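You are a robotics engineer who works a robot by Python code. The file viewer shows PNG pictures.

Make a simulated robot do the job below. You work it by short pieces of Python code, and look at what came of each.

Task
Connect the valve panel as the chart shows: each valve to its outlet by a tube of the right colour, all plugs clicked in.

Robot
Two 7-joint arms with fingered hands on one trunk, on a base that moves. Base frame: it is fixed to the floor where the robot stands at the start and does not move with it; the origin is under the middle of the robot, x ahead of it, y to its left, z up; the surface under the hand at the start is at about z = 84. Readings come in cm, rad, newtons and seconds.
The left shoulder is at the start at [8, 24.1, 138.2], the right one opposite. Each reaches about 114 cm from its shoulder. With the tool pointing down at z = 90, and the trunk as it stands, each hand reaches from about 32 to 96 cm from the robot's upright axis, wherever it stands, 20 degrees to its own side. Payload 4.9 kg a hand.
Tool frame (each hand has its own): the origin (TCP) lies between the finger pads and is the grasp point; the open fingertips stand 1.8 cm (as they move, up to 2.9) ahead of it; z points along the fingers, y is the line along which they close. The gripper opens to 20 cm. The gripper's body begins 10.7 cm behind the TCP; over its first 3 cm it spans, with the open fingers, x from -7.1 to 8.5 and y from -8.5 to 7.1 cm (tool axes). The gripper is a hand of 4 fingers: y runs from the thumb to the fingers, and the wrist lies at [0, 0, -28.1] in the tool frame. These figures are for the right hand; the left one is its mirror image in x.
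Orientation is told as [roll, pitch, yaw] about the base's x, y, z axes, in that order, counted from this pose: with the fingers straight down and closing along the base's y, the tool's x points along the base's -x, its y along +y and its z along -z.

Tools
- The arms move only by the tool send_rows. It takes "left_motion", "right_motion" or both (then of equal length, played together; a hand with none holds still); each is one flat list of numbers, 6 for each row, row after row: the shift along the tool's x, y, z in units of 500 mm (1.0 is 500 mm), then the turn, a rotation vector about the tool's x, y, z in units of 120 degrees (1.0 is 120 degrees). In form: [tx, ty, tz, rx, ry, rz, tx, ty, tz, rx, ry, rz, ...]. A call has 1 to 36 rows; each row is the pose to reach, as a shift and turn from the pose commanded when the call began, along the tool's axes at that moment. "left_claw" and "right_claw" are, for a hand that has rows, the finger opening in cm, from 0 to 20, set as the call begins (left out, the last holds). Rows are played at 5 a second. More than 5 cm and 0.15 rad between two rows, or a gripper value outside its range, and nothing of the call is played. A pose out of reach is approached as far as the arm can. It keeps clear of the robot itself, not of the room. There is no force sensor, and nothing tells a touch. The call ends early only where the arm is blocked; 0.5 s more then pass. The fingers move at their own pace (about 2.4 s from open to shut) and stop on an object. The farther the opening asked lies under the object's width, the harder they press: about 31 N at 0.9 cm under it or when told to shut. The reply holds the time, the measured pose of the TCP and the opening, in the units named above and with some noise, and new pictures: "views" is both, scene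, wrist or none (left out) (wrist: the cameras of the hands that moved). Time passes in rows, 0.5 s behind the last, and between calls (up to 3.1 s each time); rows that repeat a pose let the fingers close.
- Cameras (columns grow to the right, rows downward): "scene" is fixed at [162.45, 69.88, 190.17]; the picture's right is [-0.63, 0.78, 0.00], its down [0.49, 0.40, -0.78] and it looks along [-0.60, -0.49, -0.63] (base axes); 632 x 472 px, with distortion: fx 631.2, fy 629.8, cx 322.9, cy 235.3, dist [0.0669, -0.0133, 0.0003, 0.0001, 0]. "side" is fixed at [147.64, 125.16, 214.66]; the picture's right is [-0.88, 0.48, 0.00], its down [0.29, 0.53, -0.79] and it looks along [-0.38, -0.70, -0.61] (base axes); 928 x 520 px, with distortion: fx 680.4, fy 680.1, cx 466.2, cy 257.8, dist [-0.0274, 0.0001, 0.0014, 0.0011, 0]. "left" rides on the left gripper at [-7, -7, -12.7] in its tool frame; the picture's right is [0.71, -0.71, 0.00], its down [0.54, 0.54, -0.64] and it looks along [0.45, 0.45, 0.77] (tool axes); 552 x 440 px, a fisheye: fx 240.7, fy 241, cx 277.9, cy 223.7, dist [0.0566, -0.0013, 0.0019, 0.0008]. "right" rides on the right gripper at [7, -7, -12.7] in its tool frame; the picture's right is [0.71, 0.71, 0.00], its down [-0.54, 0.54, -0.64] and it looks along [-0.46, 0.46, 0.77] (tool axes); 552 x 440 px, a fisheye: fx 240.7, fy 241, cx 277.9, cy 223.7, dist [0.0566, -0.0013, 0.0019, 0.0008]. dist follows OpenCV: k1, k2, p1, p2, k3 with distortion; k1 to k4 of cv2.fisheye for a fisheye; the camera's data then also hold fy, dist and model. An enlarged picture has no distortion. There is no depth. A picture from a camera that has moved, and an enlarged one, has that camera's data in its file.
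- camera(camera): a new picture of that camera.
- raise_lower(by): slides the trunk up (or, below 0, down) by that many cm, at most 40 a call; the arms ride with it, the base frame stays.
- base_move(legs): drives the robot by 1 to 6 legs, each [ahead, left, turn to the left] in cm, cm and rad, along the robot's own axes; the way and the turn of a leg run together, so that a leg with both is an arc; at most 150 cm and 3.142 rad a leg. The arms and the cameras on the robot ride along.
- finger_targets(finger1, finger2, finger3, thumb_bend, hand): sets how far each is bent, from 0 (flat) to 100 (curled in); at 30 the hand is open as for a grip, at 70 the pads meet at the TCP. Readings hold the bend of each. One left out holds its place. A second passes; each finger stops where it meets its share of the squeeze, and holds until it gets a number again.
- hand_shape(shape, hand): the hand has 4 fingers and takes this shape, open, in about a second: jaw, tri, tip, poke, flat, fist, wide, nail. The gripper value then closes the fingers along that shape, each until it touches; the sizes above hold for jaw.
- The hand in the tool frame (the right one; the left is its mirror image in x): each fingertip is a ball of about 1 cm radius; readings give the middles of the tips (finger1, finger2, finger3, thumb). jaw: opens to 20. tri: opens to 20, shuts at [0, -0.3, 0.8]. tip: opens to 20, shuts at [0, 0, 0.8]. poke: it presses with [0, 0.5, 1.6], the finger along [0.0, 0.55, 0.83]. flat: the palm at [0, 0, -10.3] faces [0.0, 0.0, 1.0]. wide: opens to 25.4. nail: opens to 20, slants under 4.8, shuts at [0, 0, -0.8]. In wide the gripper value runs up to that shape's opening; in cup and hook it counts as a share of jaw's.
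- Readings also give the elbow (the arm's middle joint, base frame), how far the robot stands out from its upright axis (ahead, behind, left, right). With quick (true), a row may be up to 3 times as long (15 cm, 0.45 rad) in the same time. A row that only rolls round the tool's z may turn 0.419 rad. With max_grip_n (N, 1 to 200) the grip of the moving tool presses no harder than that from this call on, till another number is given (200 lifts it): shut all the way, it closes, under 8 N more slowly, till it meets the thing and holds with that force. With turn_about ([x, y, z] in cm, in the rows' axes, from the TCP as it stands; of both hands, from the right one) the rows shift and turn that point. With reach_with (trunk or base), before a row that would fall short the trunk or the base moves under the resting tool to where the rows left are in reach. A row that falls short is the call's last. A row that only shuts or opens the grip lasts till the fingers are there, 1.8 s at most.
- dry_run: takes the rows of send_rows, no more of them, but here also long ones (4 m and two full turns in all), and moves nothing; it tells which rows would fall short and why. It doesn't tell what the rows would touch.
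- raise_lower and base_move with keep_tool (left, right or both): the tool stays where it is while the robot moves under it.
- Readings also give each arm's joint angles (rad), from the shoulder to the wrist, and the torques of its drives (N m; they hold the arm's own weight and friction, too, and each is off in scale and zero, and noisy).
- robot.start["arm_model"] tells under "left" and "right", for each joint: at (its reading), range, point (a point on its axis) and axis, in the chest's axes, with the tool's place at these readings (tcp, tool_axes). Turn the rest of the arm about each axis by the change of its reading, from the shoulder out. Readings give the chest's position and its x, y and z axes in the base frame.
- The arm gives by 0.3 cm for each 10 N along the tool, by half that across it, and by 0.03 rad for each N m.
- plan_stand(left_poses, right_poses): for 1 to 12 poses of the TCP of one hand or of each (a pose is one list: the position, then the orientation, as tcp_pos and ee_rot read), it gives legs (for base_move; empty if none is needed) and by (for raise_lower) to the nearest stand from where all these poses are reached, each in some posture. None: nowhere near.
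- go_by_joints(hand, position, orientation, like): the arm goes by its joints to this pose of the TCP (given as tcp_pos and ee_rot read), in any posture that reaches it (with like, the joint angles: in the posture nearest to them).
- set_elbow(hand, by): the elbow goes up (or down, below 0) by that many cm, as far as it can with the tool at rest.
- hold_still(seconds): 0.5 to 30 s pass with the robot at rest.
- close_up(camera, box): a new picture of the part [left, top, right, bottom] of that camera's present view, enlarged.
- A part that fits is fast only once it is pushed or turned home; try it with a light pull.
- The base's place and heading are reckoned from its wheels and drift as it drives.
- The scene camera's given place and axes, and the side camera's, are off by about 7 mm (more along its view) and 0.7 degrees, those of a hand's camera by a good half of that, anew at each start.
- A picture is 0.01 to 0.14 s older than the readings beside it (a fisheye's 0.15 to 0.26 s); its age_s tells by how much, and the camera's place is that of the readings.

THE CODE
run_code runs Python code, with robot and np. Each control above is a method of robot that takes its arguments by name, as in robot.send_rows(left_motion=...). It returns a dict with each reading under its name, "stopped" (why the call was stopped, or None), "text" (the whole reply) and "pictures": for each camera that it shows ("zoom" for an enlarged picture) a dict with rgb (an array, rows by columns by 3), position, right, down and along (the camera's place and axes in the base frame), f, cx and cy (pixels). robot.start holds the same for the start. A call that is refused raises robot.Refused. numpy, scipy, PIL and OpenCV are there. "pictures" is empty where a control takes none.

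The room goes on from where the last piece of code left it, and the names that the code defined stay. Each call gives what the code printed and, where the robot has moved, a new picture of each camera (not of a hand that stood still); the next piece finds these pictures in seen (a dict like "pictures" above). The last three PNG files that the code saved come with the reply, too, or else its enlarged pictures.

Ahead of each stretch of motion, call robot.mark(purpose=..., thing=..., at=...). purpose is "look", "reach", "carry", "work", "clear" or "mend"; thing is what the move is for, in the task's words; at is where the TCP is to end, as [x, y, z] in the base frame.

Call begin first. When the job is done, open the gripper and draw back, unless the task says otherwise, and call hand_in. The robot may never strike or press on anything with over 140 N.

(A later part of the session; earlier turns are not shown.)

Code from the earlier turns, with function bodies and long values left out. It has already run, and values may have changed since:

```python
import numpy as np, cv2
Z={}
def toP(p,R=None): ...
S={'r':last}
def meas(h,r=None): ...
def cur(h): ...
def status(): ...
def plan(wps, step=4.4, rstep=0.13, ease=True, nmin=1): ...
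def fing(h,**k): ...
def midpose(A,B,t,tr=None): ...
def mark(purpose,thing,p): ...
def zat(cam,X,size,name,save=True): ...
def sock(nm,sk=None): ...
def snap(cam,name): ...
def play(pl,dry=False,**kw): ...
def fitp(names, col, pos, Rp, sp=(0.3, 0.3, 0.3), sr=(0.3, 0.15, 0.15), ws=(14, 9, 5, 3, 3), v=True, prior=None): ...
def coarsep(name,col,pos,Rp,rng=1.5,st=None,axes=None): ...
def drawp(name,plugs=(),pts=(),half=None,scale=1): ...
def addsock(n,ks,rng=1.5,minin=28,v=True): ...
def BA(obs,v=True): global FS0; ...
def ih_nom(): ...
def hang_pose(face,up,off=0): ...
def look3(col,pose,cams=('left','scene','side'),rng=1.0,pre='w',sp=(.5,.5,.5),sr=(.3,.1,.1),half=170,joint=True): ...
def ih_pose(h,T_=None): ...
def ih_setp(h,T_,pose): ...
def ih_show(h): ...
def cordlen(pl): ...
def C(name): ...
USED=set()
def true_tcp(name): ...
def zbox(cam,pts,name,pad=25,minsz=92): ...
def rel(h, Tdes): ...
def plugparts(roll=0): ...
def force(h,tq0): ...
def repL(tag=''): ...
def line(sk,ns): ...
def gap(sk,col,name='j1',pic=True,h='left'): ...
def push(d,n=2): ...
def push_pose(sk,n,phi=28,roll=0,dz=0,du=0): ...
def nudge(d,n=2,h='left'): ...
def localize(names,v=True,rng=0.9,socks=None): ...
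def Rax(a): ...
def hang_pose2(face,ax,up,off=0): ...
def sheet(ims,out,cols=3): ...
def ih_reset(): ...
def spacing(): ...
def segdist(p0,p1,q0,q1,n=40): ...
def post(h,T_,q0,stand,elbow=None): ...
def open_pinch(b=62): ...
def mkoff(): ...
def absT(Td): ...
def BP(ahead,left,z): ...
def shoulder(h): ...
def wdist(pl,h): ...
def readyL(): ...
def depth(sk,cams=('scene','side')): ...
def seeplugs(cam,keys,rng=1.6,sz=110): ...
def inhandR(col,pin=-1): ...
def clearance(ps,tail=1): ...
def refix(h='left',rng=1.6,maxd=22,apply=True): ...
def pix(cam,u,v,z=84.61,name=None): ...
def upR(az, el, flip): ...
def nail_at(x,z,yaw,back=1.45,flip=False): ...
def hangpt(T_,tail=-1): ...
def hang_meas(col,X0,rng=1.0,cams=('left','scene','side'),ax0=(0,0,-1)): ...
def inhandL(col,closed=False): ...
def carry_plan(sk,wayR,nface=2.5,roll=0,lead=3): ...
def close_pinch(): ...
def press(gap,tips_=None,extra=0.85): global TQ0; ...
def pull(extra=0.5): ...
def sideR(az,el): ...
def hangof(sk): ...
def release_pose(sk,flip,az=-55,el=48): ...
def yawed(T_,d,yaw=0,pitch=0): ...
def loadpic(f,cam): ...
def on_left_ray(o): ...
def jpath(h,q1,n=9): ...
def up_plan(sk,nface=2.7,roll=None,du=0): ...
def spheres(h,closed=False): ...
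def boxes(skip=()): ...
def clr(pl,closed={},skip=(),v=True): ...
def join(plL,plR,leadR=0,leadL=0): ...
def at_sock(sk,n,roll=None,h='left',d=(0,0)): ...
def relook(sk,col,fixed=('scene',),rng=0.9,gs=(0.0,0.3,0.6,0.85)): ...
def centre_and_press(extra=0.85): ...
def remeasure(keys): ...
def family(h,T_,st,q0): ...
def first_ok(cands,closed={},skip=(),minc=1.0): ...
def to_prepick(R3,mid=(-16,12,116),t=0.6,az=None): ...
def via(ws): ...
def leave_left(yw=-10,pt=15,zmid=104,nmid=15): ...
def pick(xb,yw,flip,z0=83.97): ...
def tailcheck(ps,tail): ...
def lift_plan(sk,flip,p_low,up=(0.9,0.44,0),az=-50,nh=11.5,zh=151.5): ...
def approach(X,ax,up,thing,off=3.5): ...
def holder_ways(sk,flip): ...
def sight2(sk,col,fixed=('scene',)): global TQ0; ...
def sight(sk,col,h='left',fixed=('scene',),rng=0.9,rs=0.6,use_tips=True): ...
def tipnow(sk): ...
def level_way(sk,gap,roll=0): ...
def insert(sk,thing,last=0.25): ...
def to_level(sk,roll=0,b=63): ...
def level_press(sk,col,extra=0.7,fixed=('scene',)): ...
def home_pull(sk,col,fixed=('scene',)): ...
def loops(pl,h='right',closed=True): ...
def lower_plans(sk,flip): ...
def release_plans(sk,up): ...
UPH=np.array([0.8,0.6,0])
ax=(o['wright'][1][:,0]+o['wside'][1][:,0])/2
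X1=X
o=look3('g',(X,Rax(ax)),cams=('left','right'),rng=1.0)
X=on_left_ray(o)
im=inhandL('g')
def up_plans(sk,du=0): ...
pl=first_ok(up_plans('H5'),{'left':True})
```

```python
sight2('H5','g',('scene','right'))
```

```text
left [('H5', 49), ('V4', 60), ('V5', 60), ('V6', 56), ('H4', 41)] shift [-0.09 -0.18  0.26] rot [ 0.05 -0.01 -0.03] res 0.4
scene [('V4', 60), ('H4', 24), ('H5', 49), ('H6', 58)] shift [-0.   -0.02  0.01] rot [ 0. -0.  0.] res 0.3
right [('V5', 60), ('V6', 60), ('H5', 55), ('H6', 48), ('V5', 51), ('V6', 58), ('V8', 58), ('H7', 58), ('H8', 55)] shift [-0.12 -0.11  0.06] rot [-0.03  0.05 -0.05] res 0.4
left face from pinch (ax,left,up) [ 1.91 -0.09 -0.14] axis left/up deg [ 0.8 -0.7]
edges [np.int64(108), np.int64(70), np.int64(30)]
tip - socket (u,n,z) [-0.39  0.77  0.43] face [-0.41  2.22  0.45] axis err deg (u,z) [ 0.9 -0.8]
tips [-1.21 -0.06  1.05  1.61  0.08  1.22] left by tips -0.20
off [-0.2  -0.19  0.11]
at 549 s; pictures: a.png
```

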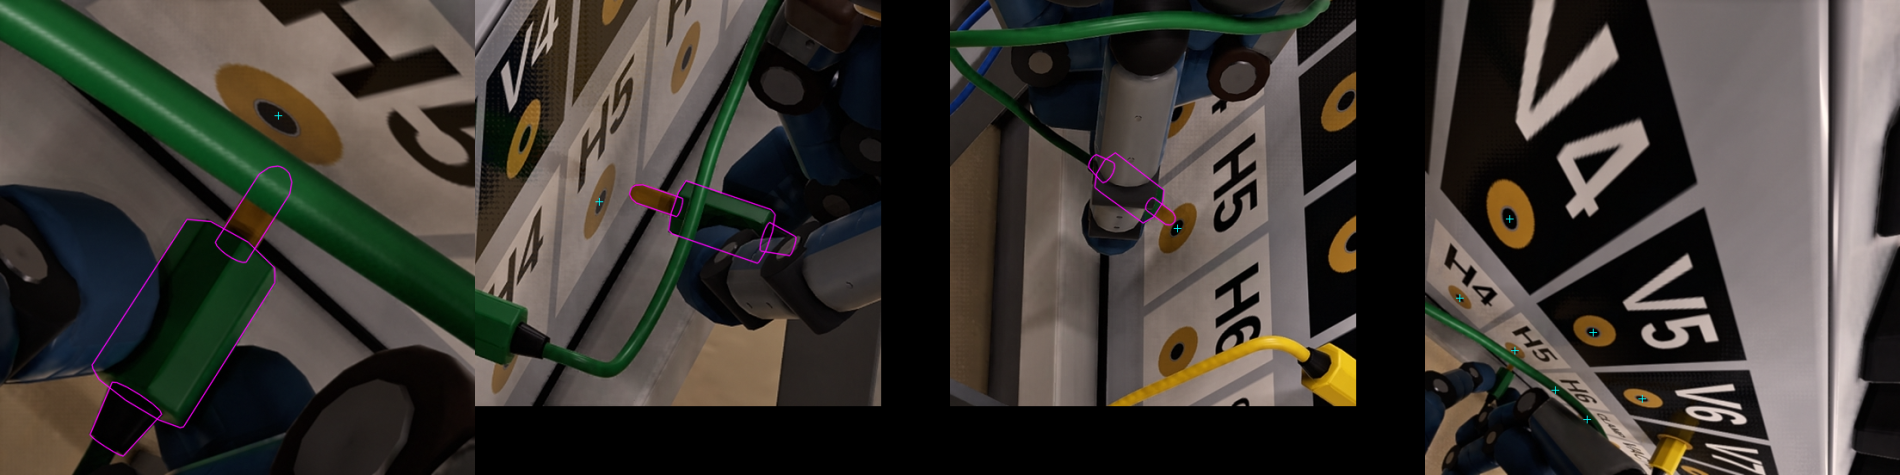

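```python
import inspect
status()
```

```text
t 549.2 base [-0.36 70.51] -90.0 chest z 138.13
left tcp [-0.16  4.89 90.25] err [-0.12 -0.28  0.31] [0.04 0.19 0.09] elbow [ 30.87  18.28 138.11] q [ 0.23  1.63 -2.27  2.    0.62 -1.25 -0.99] bend [68.0, 100.0, 65.0, 92.0]
right tcp [-27.12  16.86  99.75] err [-0.12 -0.14 -0.25] [ 0.03 -0.    0.04] elbow [-64.89  64.61 119.03] q [ 1.72  1.16 -1.93  2.08  2.   -0.8   0.39] bend [0.0, 70.0, 0.0, 59.0]
at 549 s; pictures: none, as the robot has not moved
```

```python
zat('scene',sock('H5')+[0,8,4],150,'a1',0); zat('side',sock('H5')+[0,8,4],150,'a2',0)
```

```text
at 549 s; pictures: 783_zoom.png, 784_zoom.png
```

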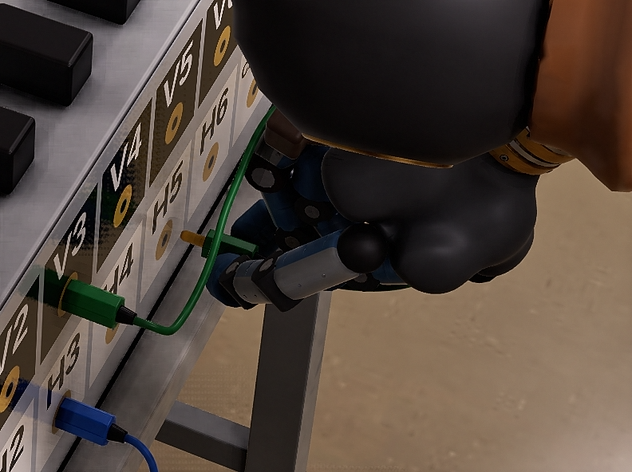

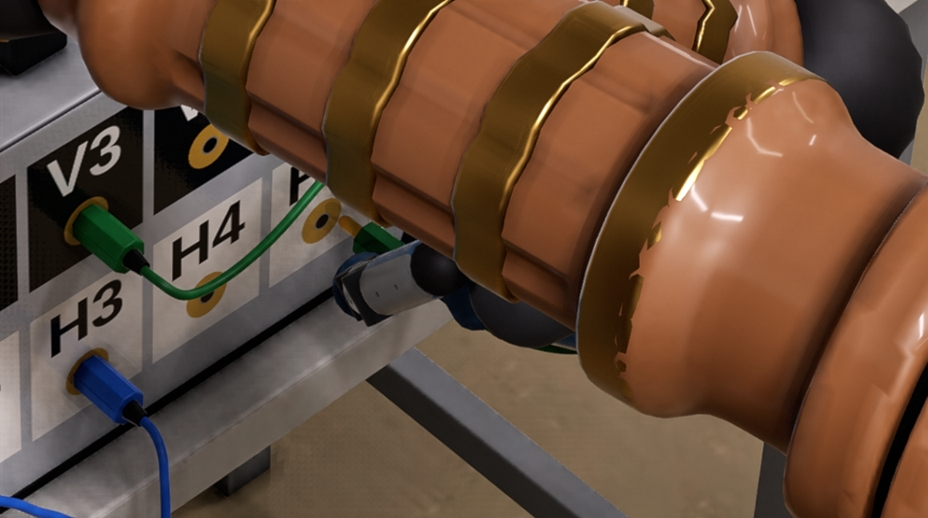

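```python
a=snap('left','l0'); b=snap('right','r0')
zat('right',sock('H5')+[0,10,2],230,'a3',0)
sheet([cv2.resize(a['rgb'],None,fx=1.6,fy=1.6),cv2.resize(b['rgb'],None,fx=1.6,fy=1.6)],'a',2)
sheet([Z['a3']['rgb']],'b',1)
```

```text
at 549 s; pictures: a.png, b.png
```

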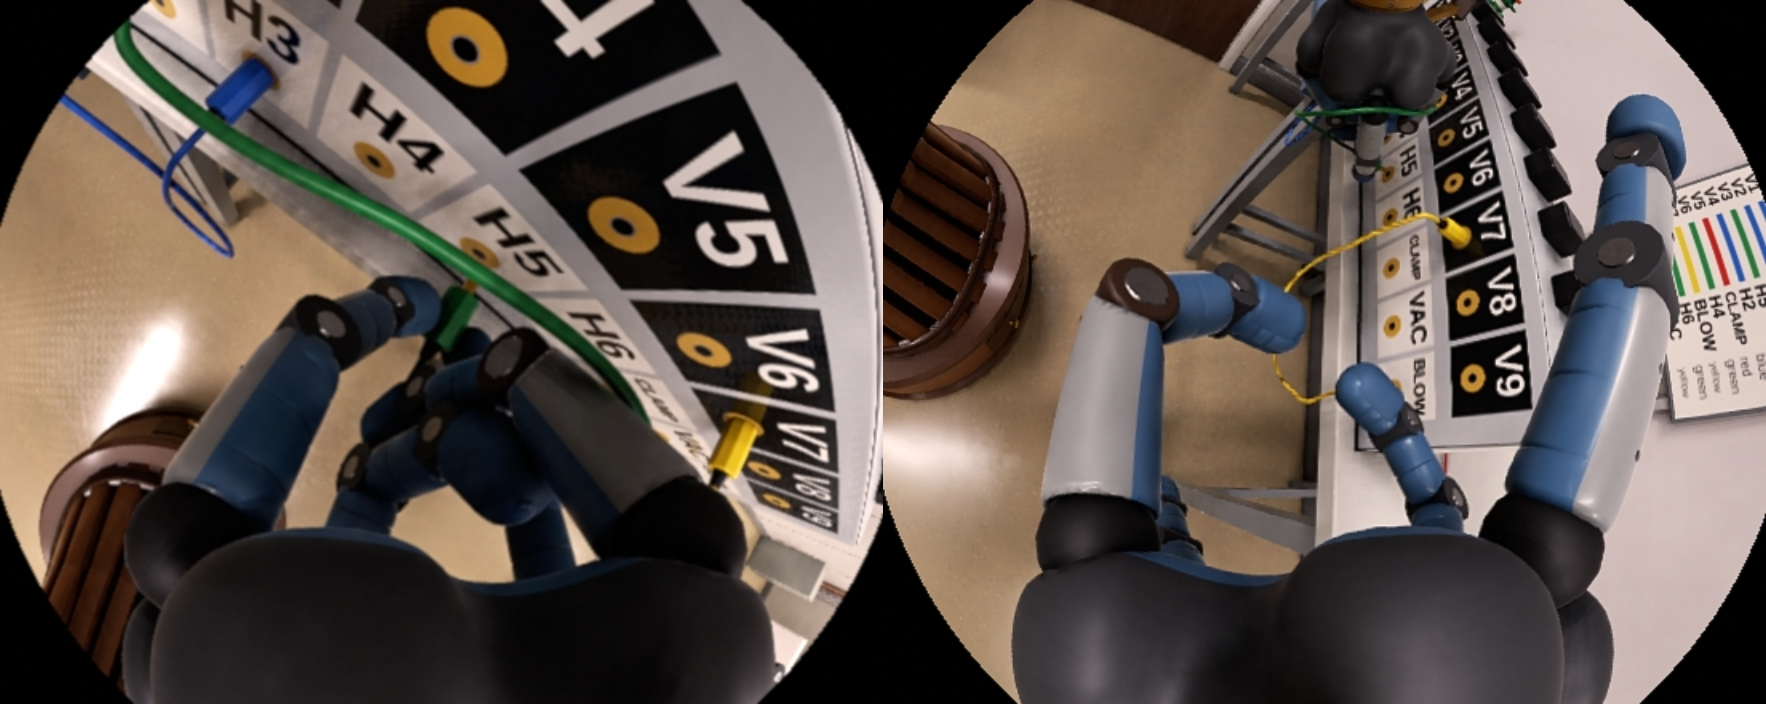

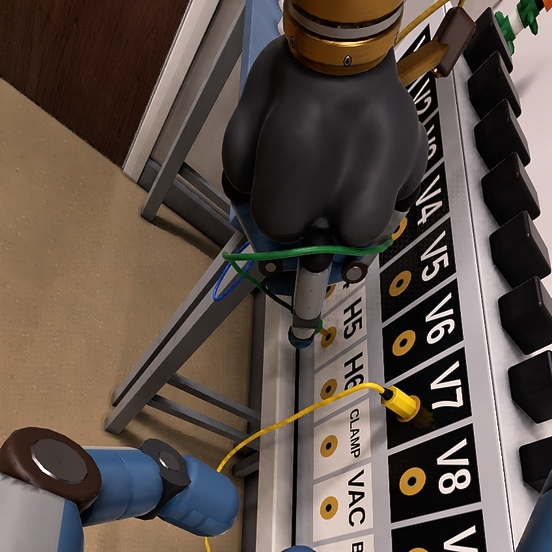

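```python
insert('H5','green tube')
```

```text
tip now [ 0.    0.57 -0.03]
in err [-0.3   0.    0.21] F on plug [-0. -5.  1.] tips [-1.35  0.26  0.99  1.63  0.47  1.23]
tip [-0.21 -0.98  0.2 ]
at 551 s; pictures: scene, left, side
```

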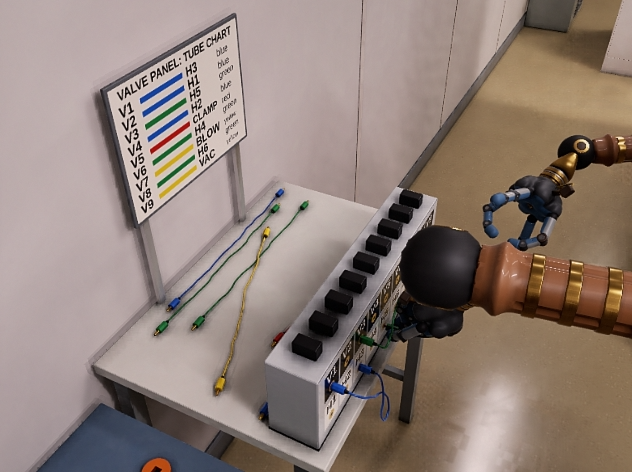

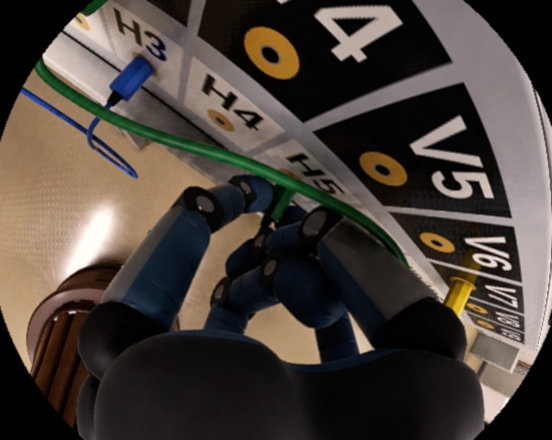

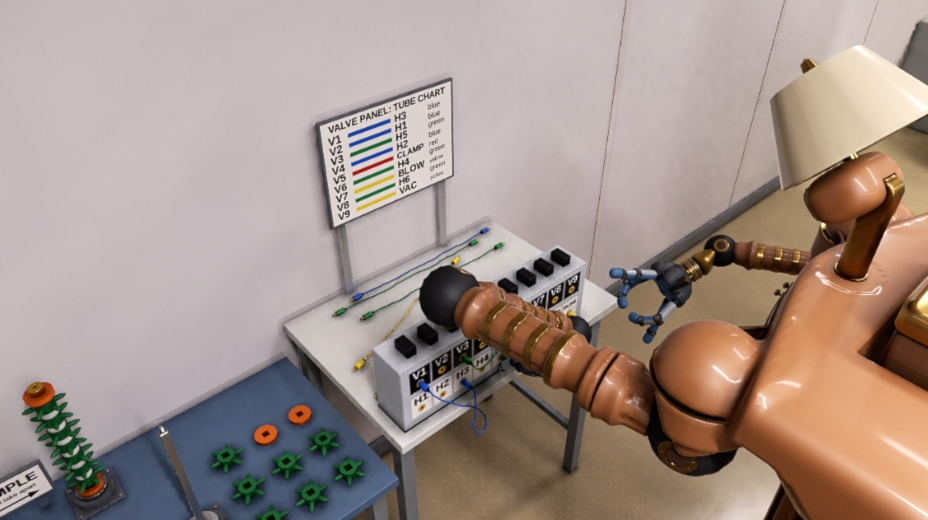

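```python
ims=relook('H5','g',gs=(0.6,0.85)); sheet(ims,'b',2)
```

```text
gap 0.63 axis(u,z) [5.5 4.2] 130 grip point [-0.26  2.41 -0.17] tips [ 1.29  2.51  0.07 -1.67  2.56 -0.41]
at 551 s; pictures: b.png
```

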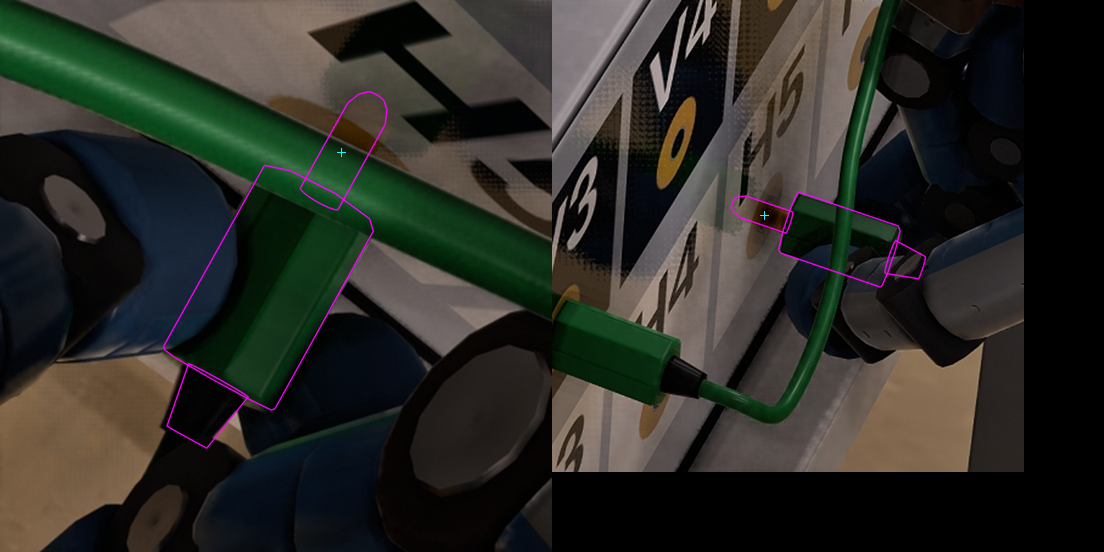

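```python
LW=level_way('H5',min(S['gap'],0.7),0)
pl=first_ok([plan({'left':LW[:1]},rstep=0.14)],minc=-0.8)
if pl: open_pinch(63); play(pl); status()
```

```text
rows 4 every row is in reach
left panel 1.5 (row 0, at [-4.   0.   0.9]); table 3.8 (row 3, at [4.  0.  0.9]); H3 4.5 (row 0, at [-6.   0.  -1.2])
candidate 0
bend [63.0, 100.0, 63.0, 93.0] spacing 5.45
t 554.9 base [-0.36 70.51] -90.0 chest z 138.17
left tcp [-0.    3.4  89.55] err [-0.19 -0.15  0.25] [ 0.14 -0.2  -0.11] elbow [ 31.79  19.55 128.97] q [ 0.25  1.43 -2.33  1.97  0.13 -1.55 -0.9 ] bend [63.0, 100.0, 63.0, 93.0]
right tcp [-27.12  16.86  99.76] err [-0.12 -0.14 -0.24] [ 0.03 -0.    0.04] elbow [-64.97  64.7  119.05] q [ 1.72  1.16 -1.93  2.08  2.   -0.8   0.39] bend [0.0, 70.0, 0.0, 59.0]
at 555 s; pictures: scene, left, side
```

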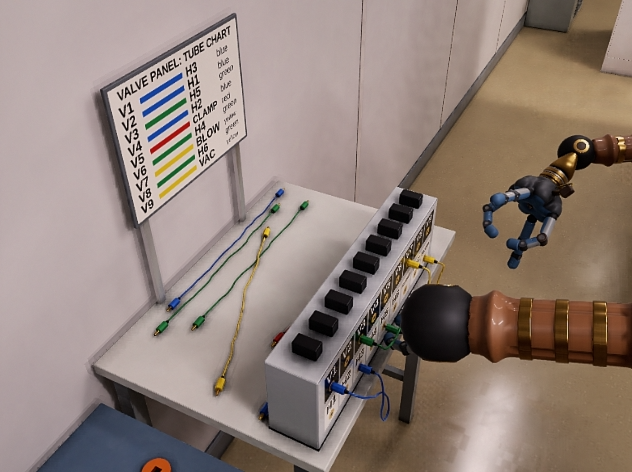

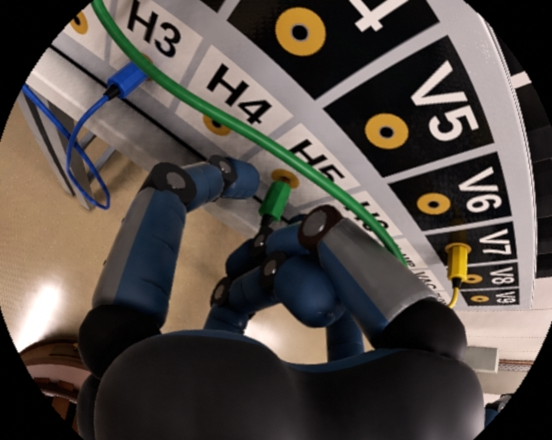

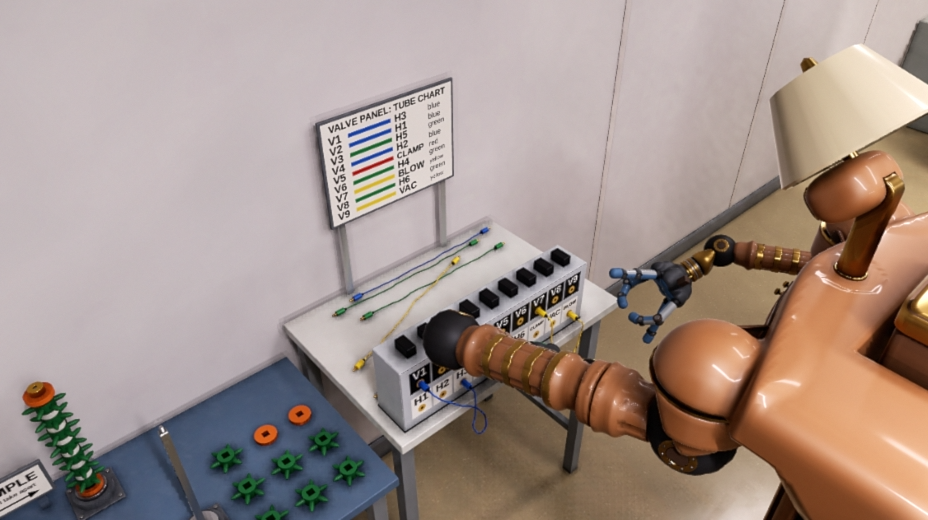

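```python
zat('right',sock('H5')+[0,10,2],200,'a3',0); zat('left',sock('H5')+[0,2,0],110,'a4',0)
sheet([Z['a3']['rgb'],Z['a4']['rgb']],'b',2)
```

```text
at 560 s; pictures: b.png
```

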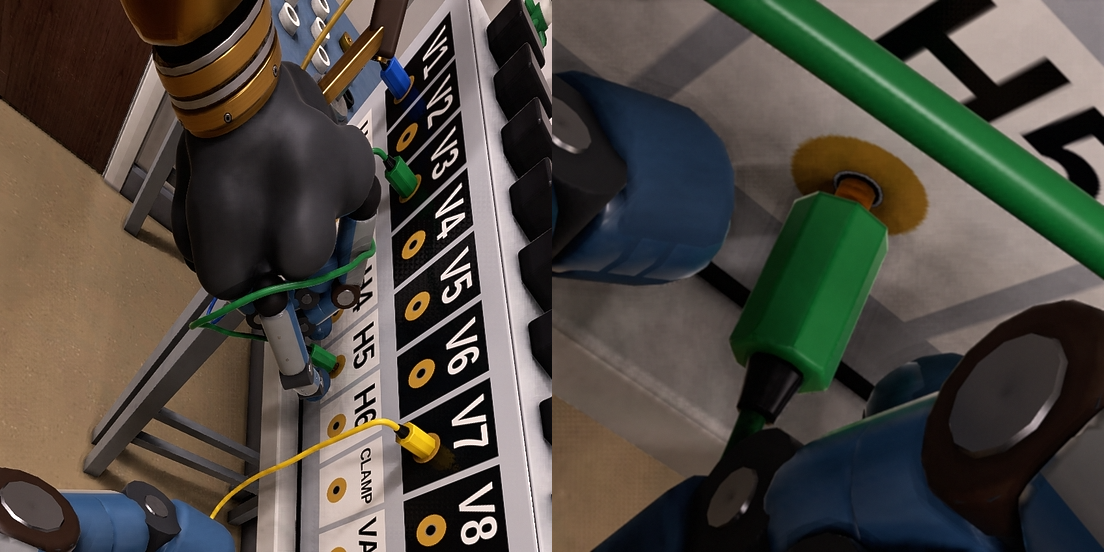

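```python
pl=first_ok([plan({'left':LW[1:]},rstep=0.14)],minc=-0.8)
if pl: play(pl); status()
```

```text
rows 5 every row is in reach
left panel 1.7 (row 1, at [4.  0.  0.9]); table 3.7 (row 4, at [ 0.   2.7 -3.4]); H3 4.6 (row 0, at [-6.   0.  -1.2])
candidate 0
t 566.0 base [-0.36 70.51] -90.0 chest z 138.27
left tcp [-0.02  3.74 88.66] err [-0.22  0.03 -0.09] [ 0.27  0.07 -0.4 ] elbow [ 31.25  23.82 117.  ] q [ 0.26  1.14 -2.4   1.75 -0.46 -1.81 -0.9 ] bend [63.0, 100.0, 63.0, 93.0]
right tcp [-27.12  16.86  99.75] err [-0.12 -0.14 -0.25] [ 0.03 -0.    0.04] elbow [-64.97  64.67 119.13] q [ 1.72  1.16 -1.93  2.08  2.   -0.8   0.38] bend [0.0, 70.0, 0.0, 59.0]
at 566 s; pictures: scene, left, side
```

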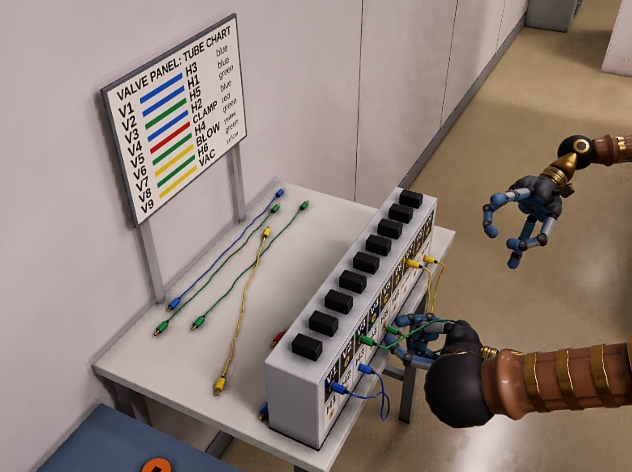

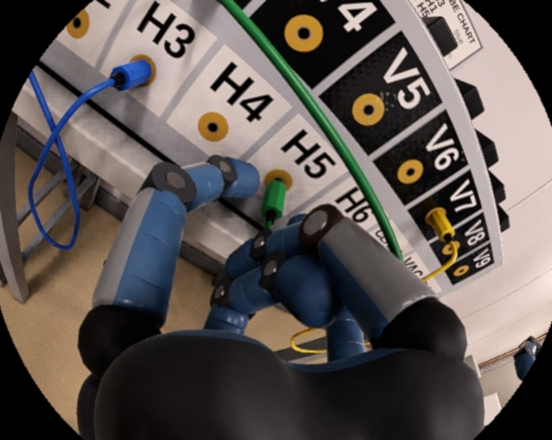

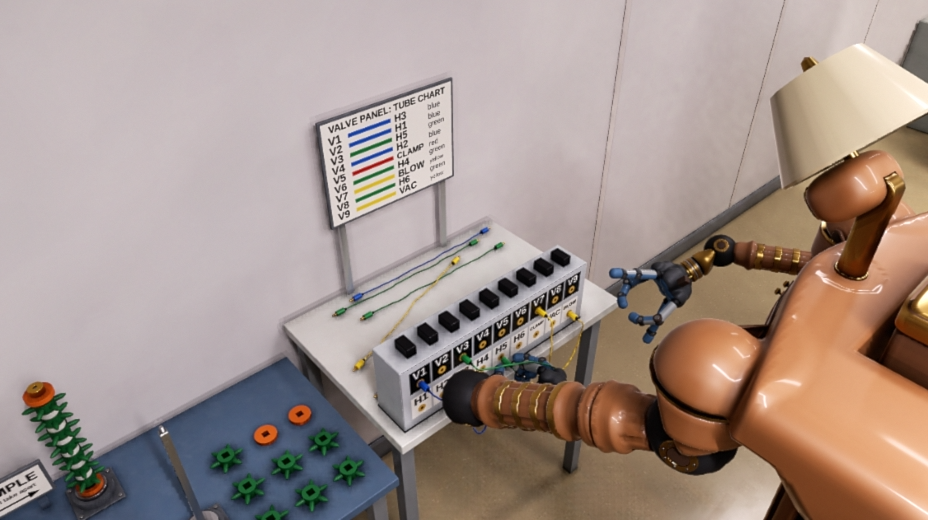

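```python
level_press('H5','g')
```

```text
gap 0.71 axis(u,z) [2.6 9.7] 208 grip point [-0.08  2.48 -0.45] tips [ 2.58  2.77 -0.14 -2.87  2.72 -0.19]
centred by [ 0.03 -0.11 -0.25]
rows 5 every row is in reach
bend [66.0, 100.0, 66.0, 93.0] spacing 2.95
push err [-0.2   0.33 -0.05] F on plug [-1. -1.  1.] tips [-1.18 -0.12  1.01  1.32 -0.1   1.04]
e0 [-0.11  0.27 -0.06] spacing 2.50
at 580 s; pictures: scene, left, side, b.png
```

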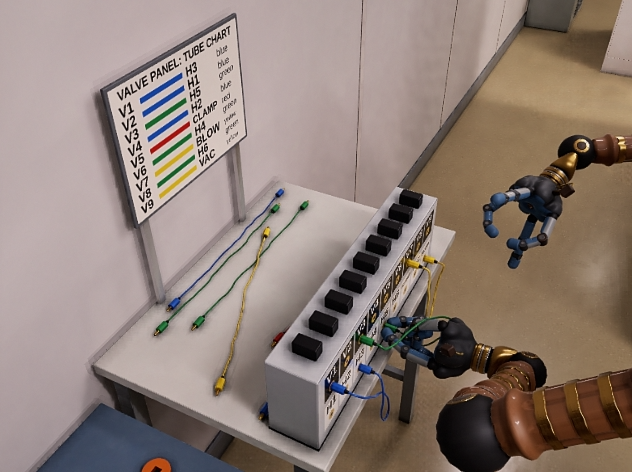

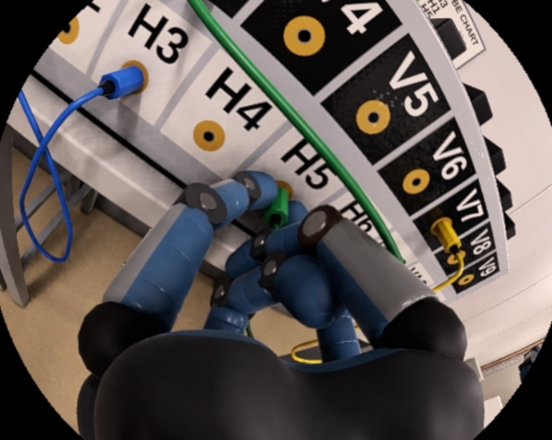

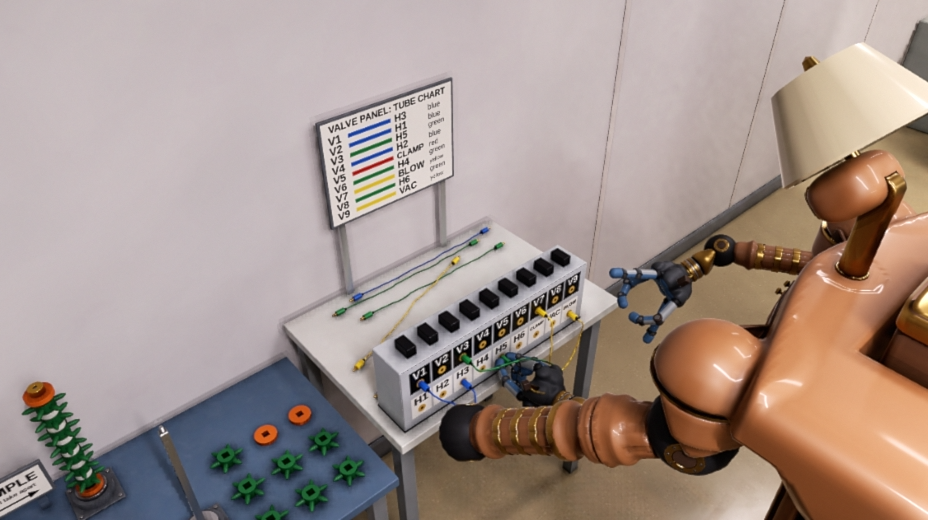

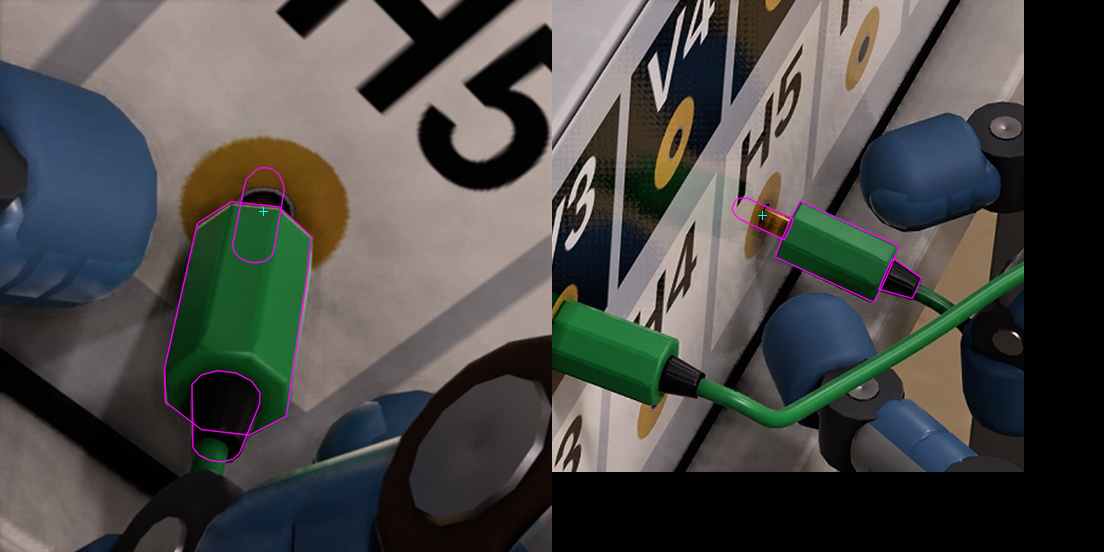

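```python
ims=relook('H5','g',gs=(0,0.3,0.6)); repL(); zat('right',sock('H5')+[0,3,0],100,'a3',0); sheet(ims+[Z['a3']['rgb']],'b',3)
```

```text
gap 0.37 axis(u,z) [-0.1  0.6] 132 grip point [-0.02  2.17  0.01] tips [ 1.15  1.34 -0.03 -1.35  1.3  -0.06]
 err [-0.2   0.33 -0.05] F on plug [-1. -1.  1.] tips [-1.18 -0.12  1.01  1.32 -0.1   1.04]
at 580 s; pictures: b.png
```

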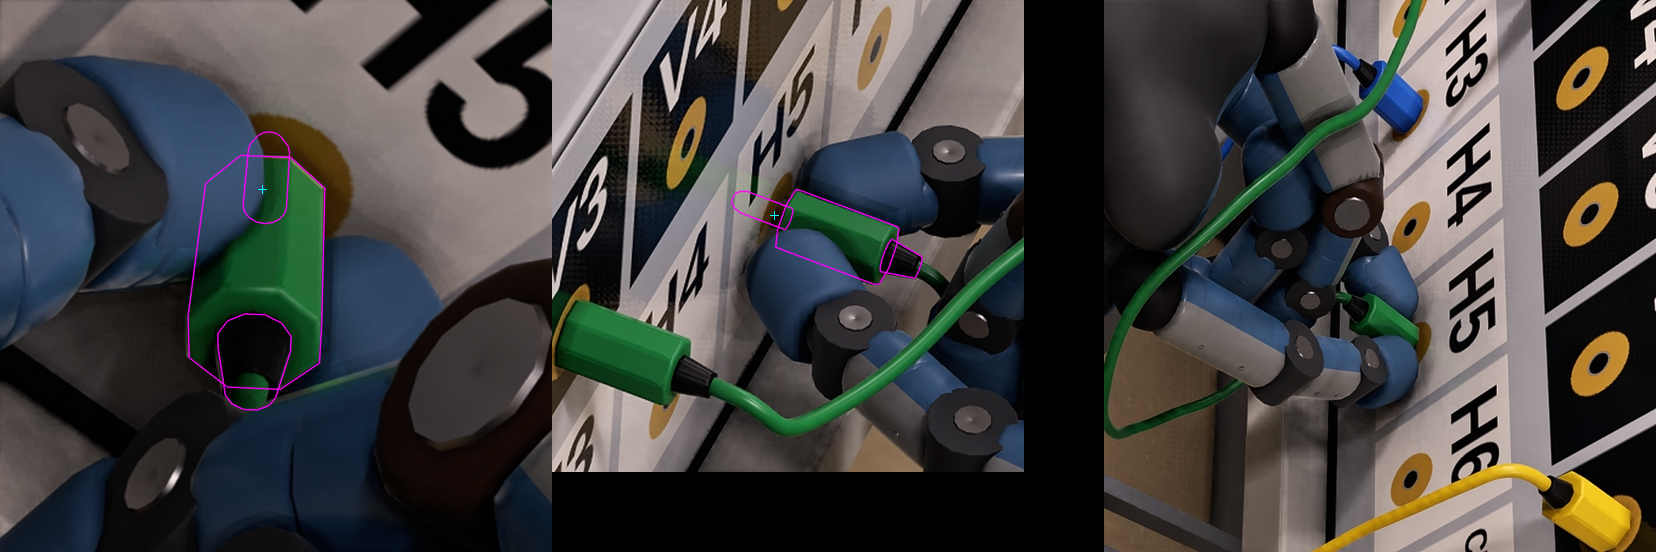

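```python
def close_firm(b=77):
    fing('left',finger1=b,finger3=b); print('bend',S['r']['left_bend'],'spacing %.2f'%spacing()); return 2.3<spacing()<3.9
mark('mend','green tube',sock('H5')+[0,3,0])
open_pinch(64); nudge([0.08,1.2,0.0],2)
if close_firm():
    TQ0=np.array(S['r']['left_joint torques']); S['e0']=toP(*meas('left'))[0]-cur('left')[0]
    mark('work','green tube',sock('H5')+[0,2.6,0])
    nudge([0,-1.05,0],4); repL('push'); print('e0',S['e0'],'spacing %.2f'%spacing())
```

```text
bend [64.0, 100.0, 63.0, 92.0] spacing 4.66
bend [70.0, 100.0, 68.0, 94.0] spacing 2.94
push err [-0.22  0.52 -0.05] F on plug [-1. -9.  2.] tips [-1.27 -0.02  0.57  1.61 -0.03  0.62]
e0 [-0.05 -0.23 -0.08] spacing 2.88
at 585 s; pictures: scene, left, side
```

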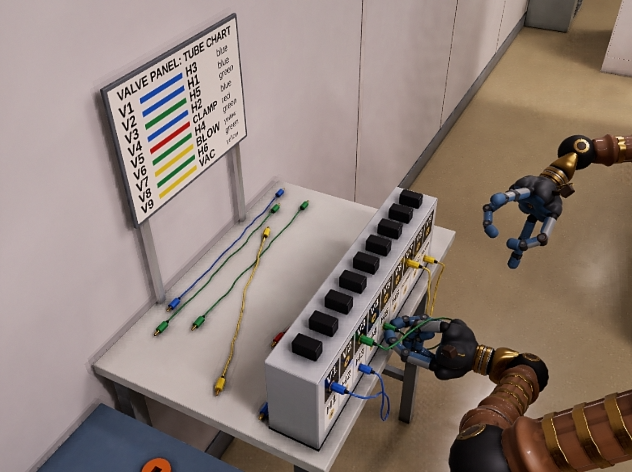

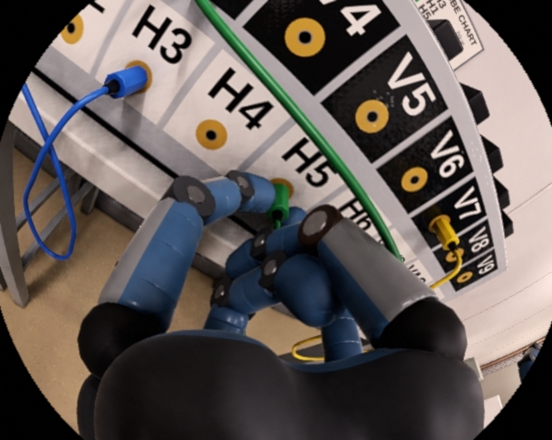

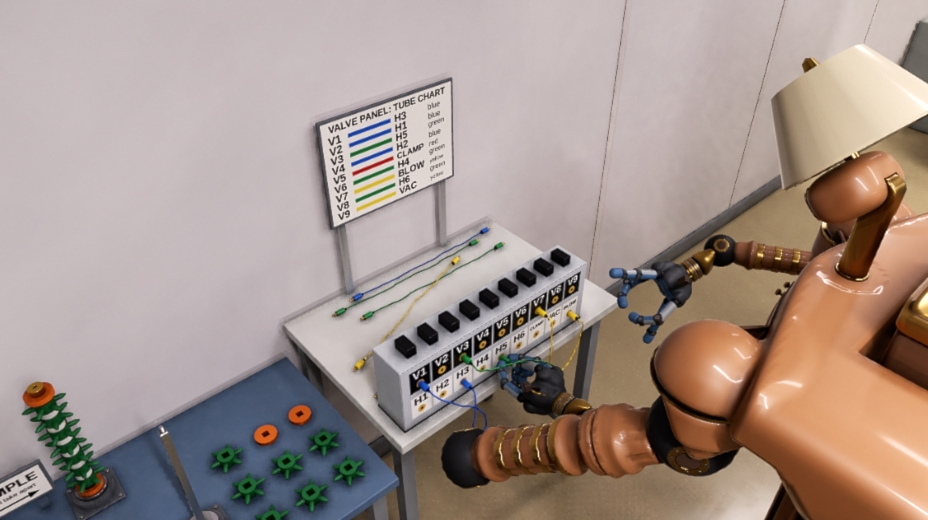

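```python
home_pull('H5','g')
```

```text
gap 0.18 axis(u,z) [ 0.4 -0.1] 135 grip point [-0.04  1.98 -0.01] tips [ 1.33  2.15 -0.11 -1.55  2.09 -0.11]
 err [-0.22  0.52 -0.05] F on plug [-1. -9.  2.] tips [-1.27 -0.02  0.57  1.61 -0.03  0.62]
at 585 s; pictures: b.png
```

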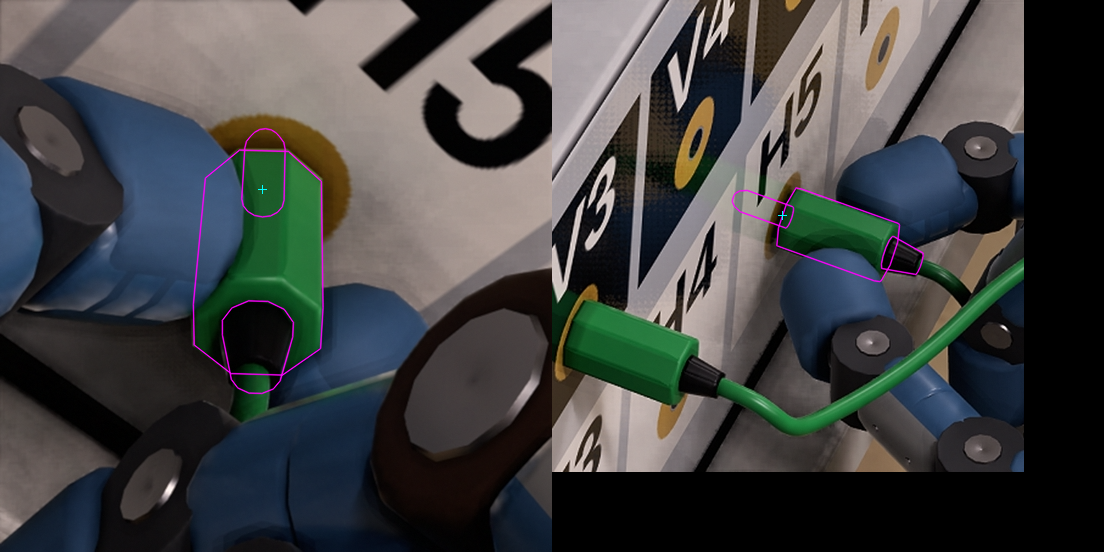

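```python
nudge([0,-0.5,0],2); repL('push'); print('spacing %.2f'%spacing())
```

```text
push err [-0.17  0.74  0.01] F on plug [ -1. -16.   2.] tips [-1.28  0.01  0.54  1.6   0.04  0.59]
spacing 2.88
at 586 s; pictures: scene, side
```

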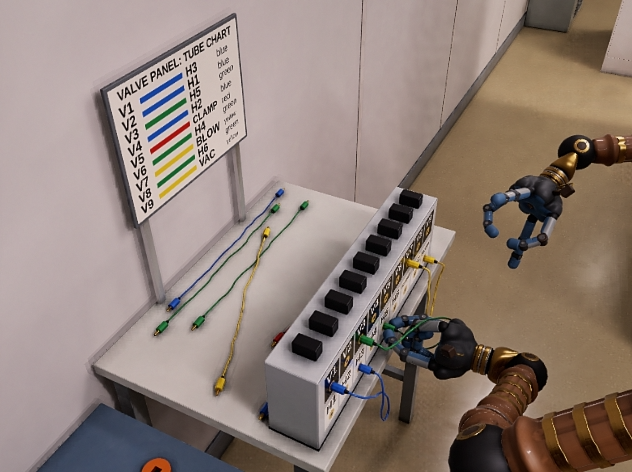

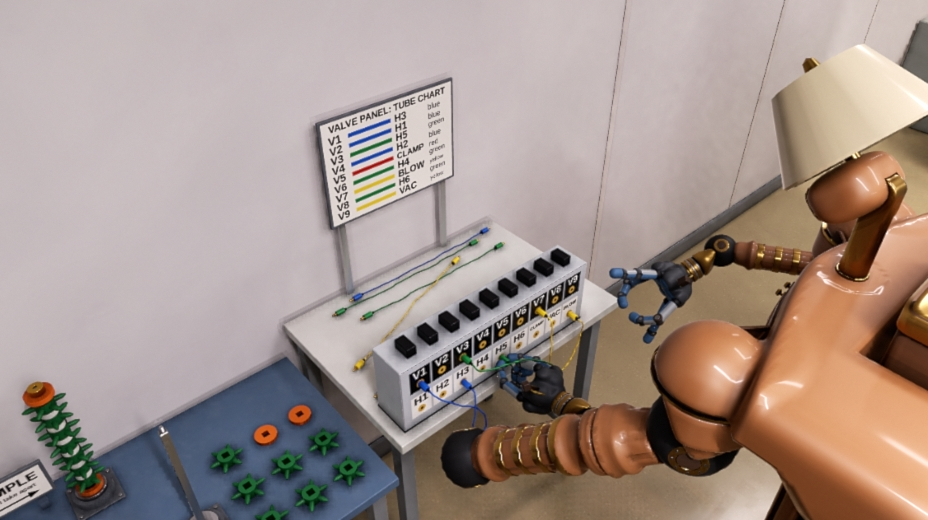

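```python
home_pull('H5','g')
```

```text
gap 0.04 axis(u,z) [ 0.1 -0.4] 131 grip point [-0.02  1.84  0.02] tips [ 1.36  1.97 -0.09 -1.52  1.92 -0.14]
 err [-0.17  0.74  0.01] F on plug [ -1. -16.   2.] tips [-1.28  0.01  0.54  1.6   0.04  0.59]
pull 1.42 err [-0.17 -0.33  0.06] F on plug [0. 5. 3.] tips [-1.35  0.13  0.61  1.56  0.02  0.67]
spacing 2.91
at 586 s; pictures: scene, side, b.png
```

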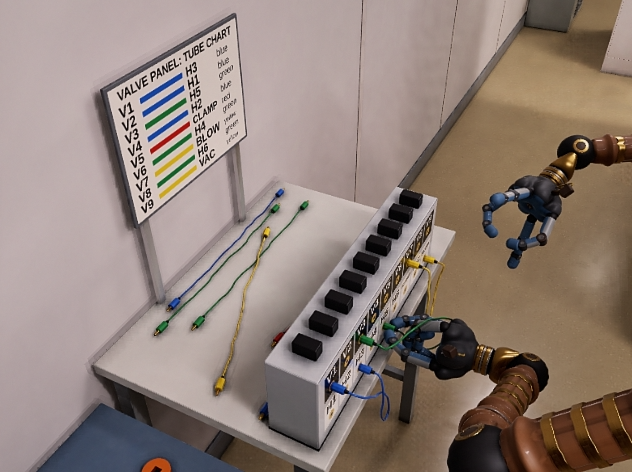

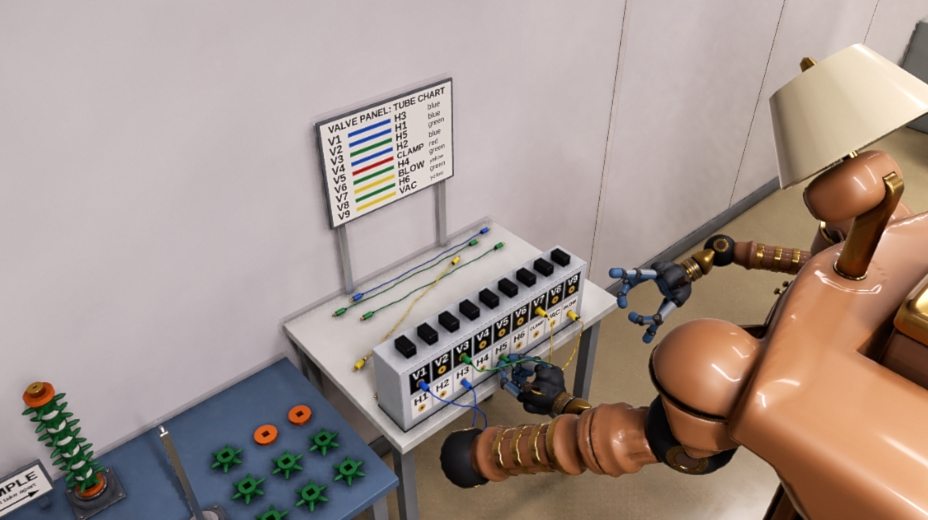

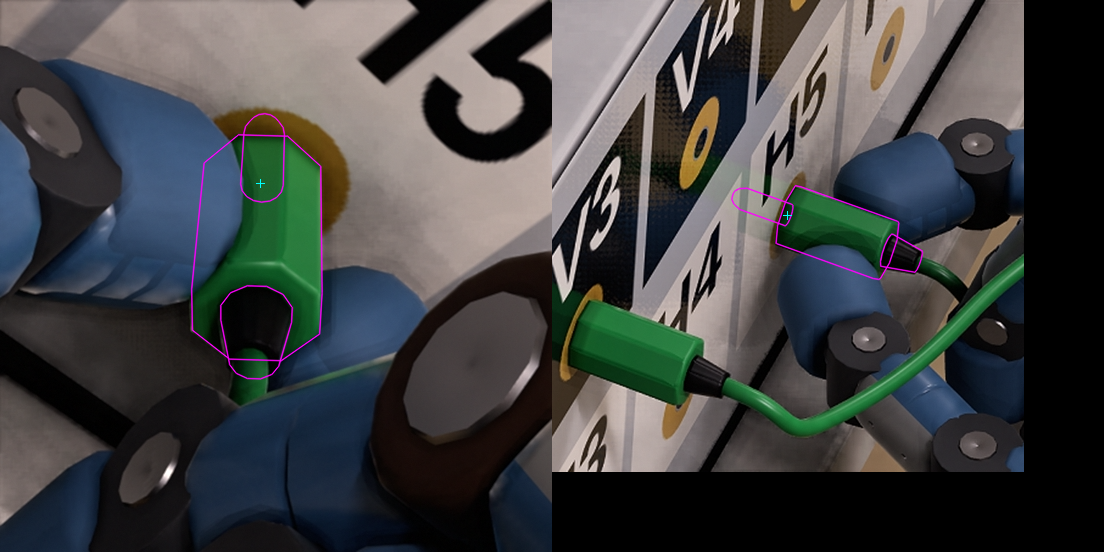

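```python
ims=depth('H5',('scene',)); ims+=depth('V3',('scene',)); zat('scene',sock('H5')+[0,9,3],120,'a1',0); zat('right',sock('H5')+[0,10,2],200,'a3',0); sheet([Z['a1']['rgb'],Z['a3']['rgb']]+ims,'b',2)
```

```text
H5 ['scene gap 0.03 ax [ 0.9 -1.1] n48']
V3 ['scene gap 0.02 ax [0.4 0.5] n74']
at 586 s; pictures: b.png
```

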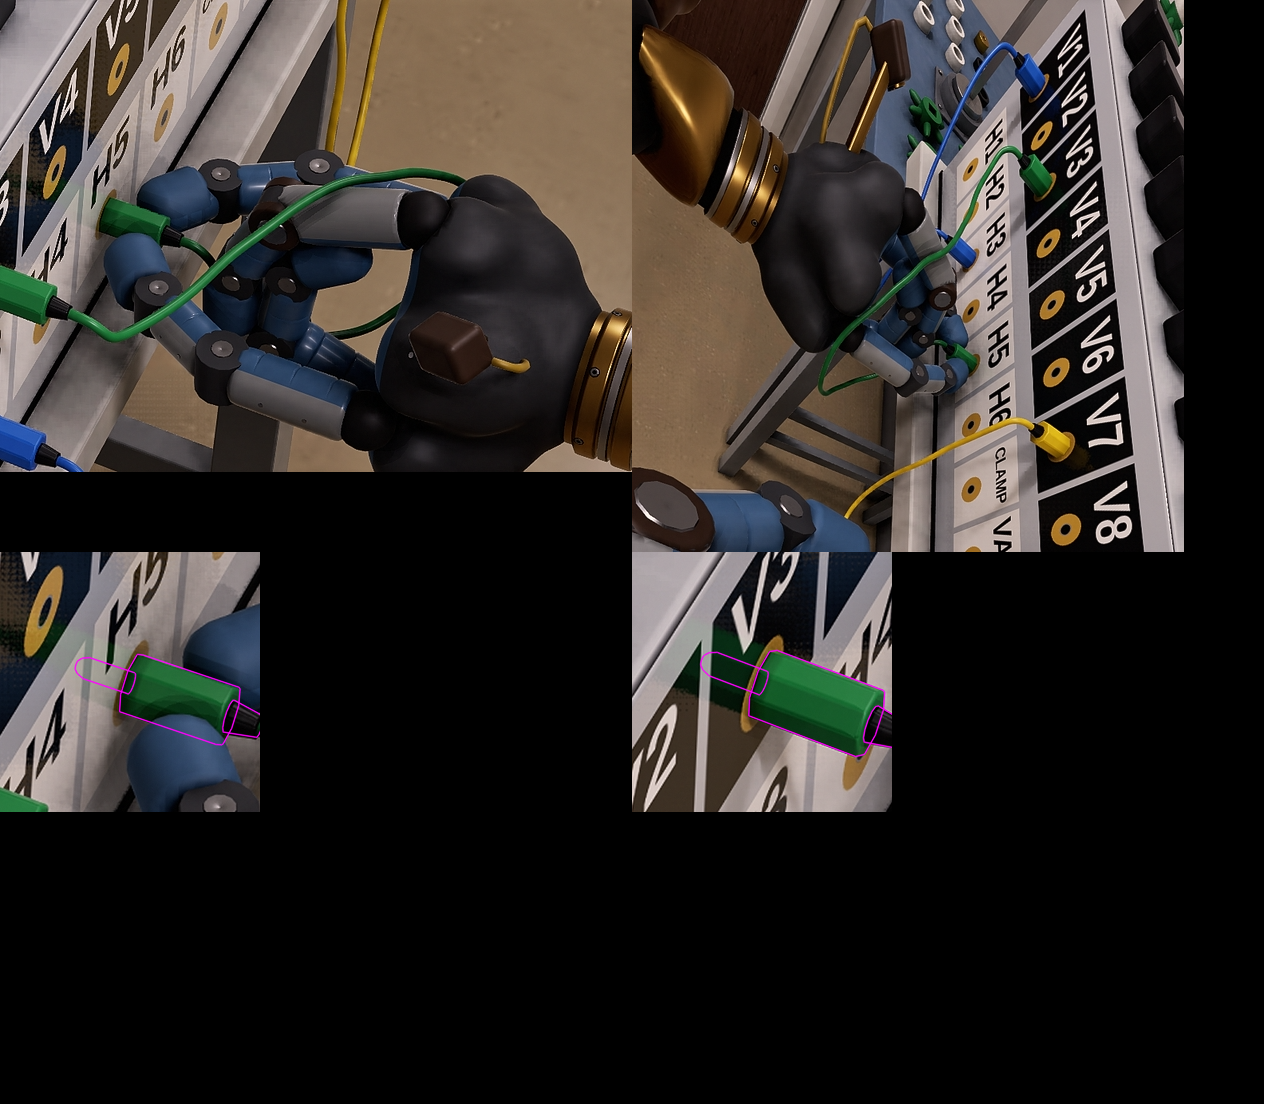

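```python
USED.add('H5')
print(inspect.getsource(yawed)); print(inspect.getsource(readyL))
TL=cur('left'); A=yawed(TL,[0.3,6.0,0.2],0,8); B=yawed(TL,[2.0,14.0,0.0],0,24)
pl=plan({'left':[A,B]},step=2.4,rstep=0.1)
pl=first_ok([pl],skip=('H5',),minc=-0.3); print(wdist('left',B) if 'wdist' in globals() else '')
if pl:
    mark('clear','green tube',B[0]); open_pinch(63); play(pl); status()
```

```text
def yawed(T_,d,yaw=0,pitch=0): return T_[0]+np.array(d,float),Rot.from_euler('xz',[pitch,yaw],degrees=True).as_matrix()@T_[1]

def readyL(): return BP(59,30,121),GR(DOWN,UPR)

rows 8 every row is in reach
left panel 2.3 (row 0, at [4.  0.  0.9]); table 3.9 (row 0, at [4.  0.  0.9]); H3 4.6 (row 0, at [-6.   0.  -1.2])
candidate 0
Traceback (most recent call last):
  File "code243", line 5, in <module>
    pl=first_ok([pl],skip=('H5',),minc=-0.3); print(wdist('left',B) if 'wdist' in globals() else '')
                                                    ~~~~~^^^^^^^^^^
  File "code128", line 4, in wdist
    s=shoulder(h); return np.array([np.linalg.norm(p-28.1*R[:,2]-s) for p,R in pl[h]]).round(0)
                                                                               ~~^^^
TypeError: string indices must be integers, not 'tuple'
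at 586 s; pictures: scene, side
```

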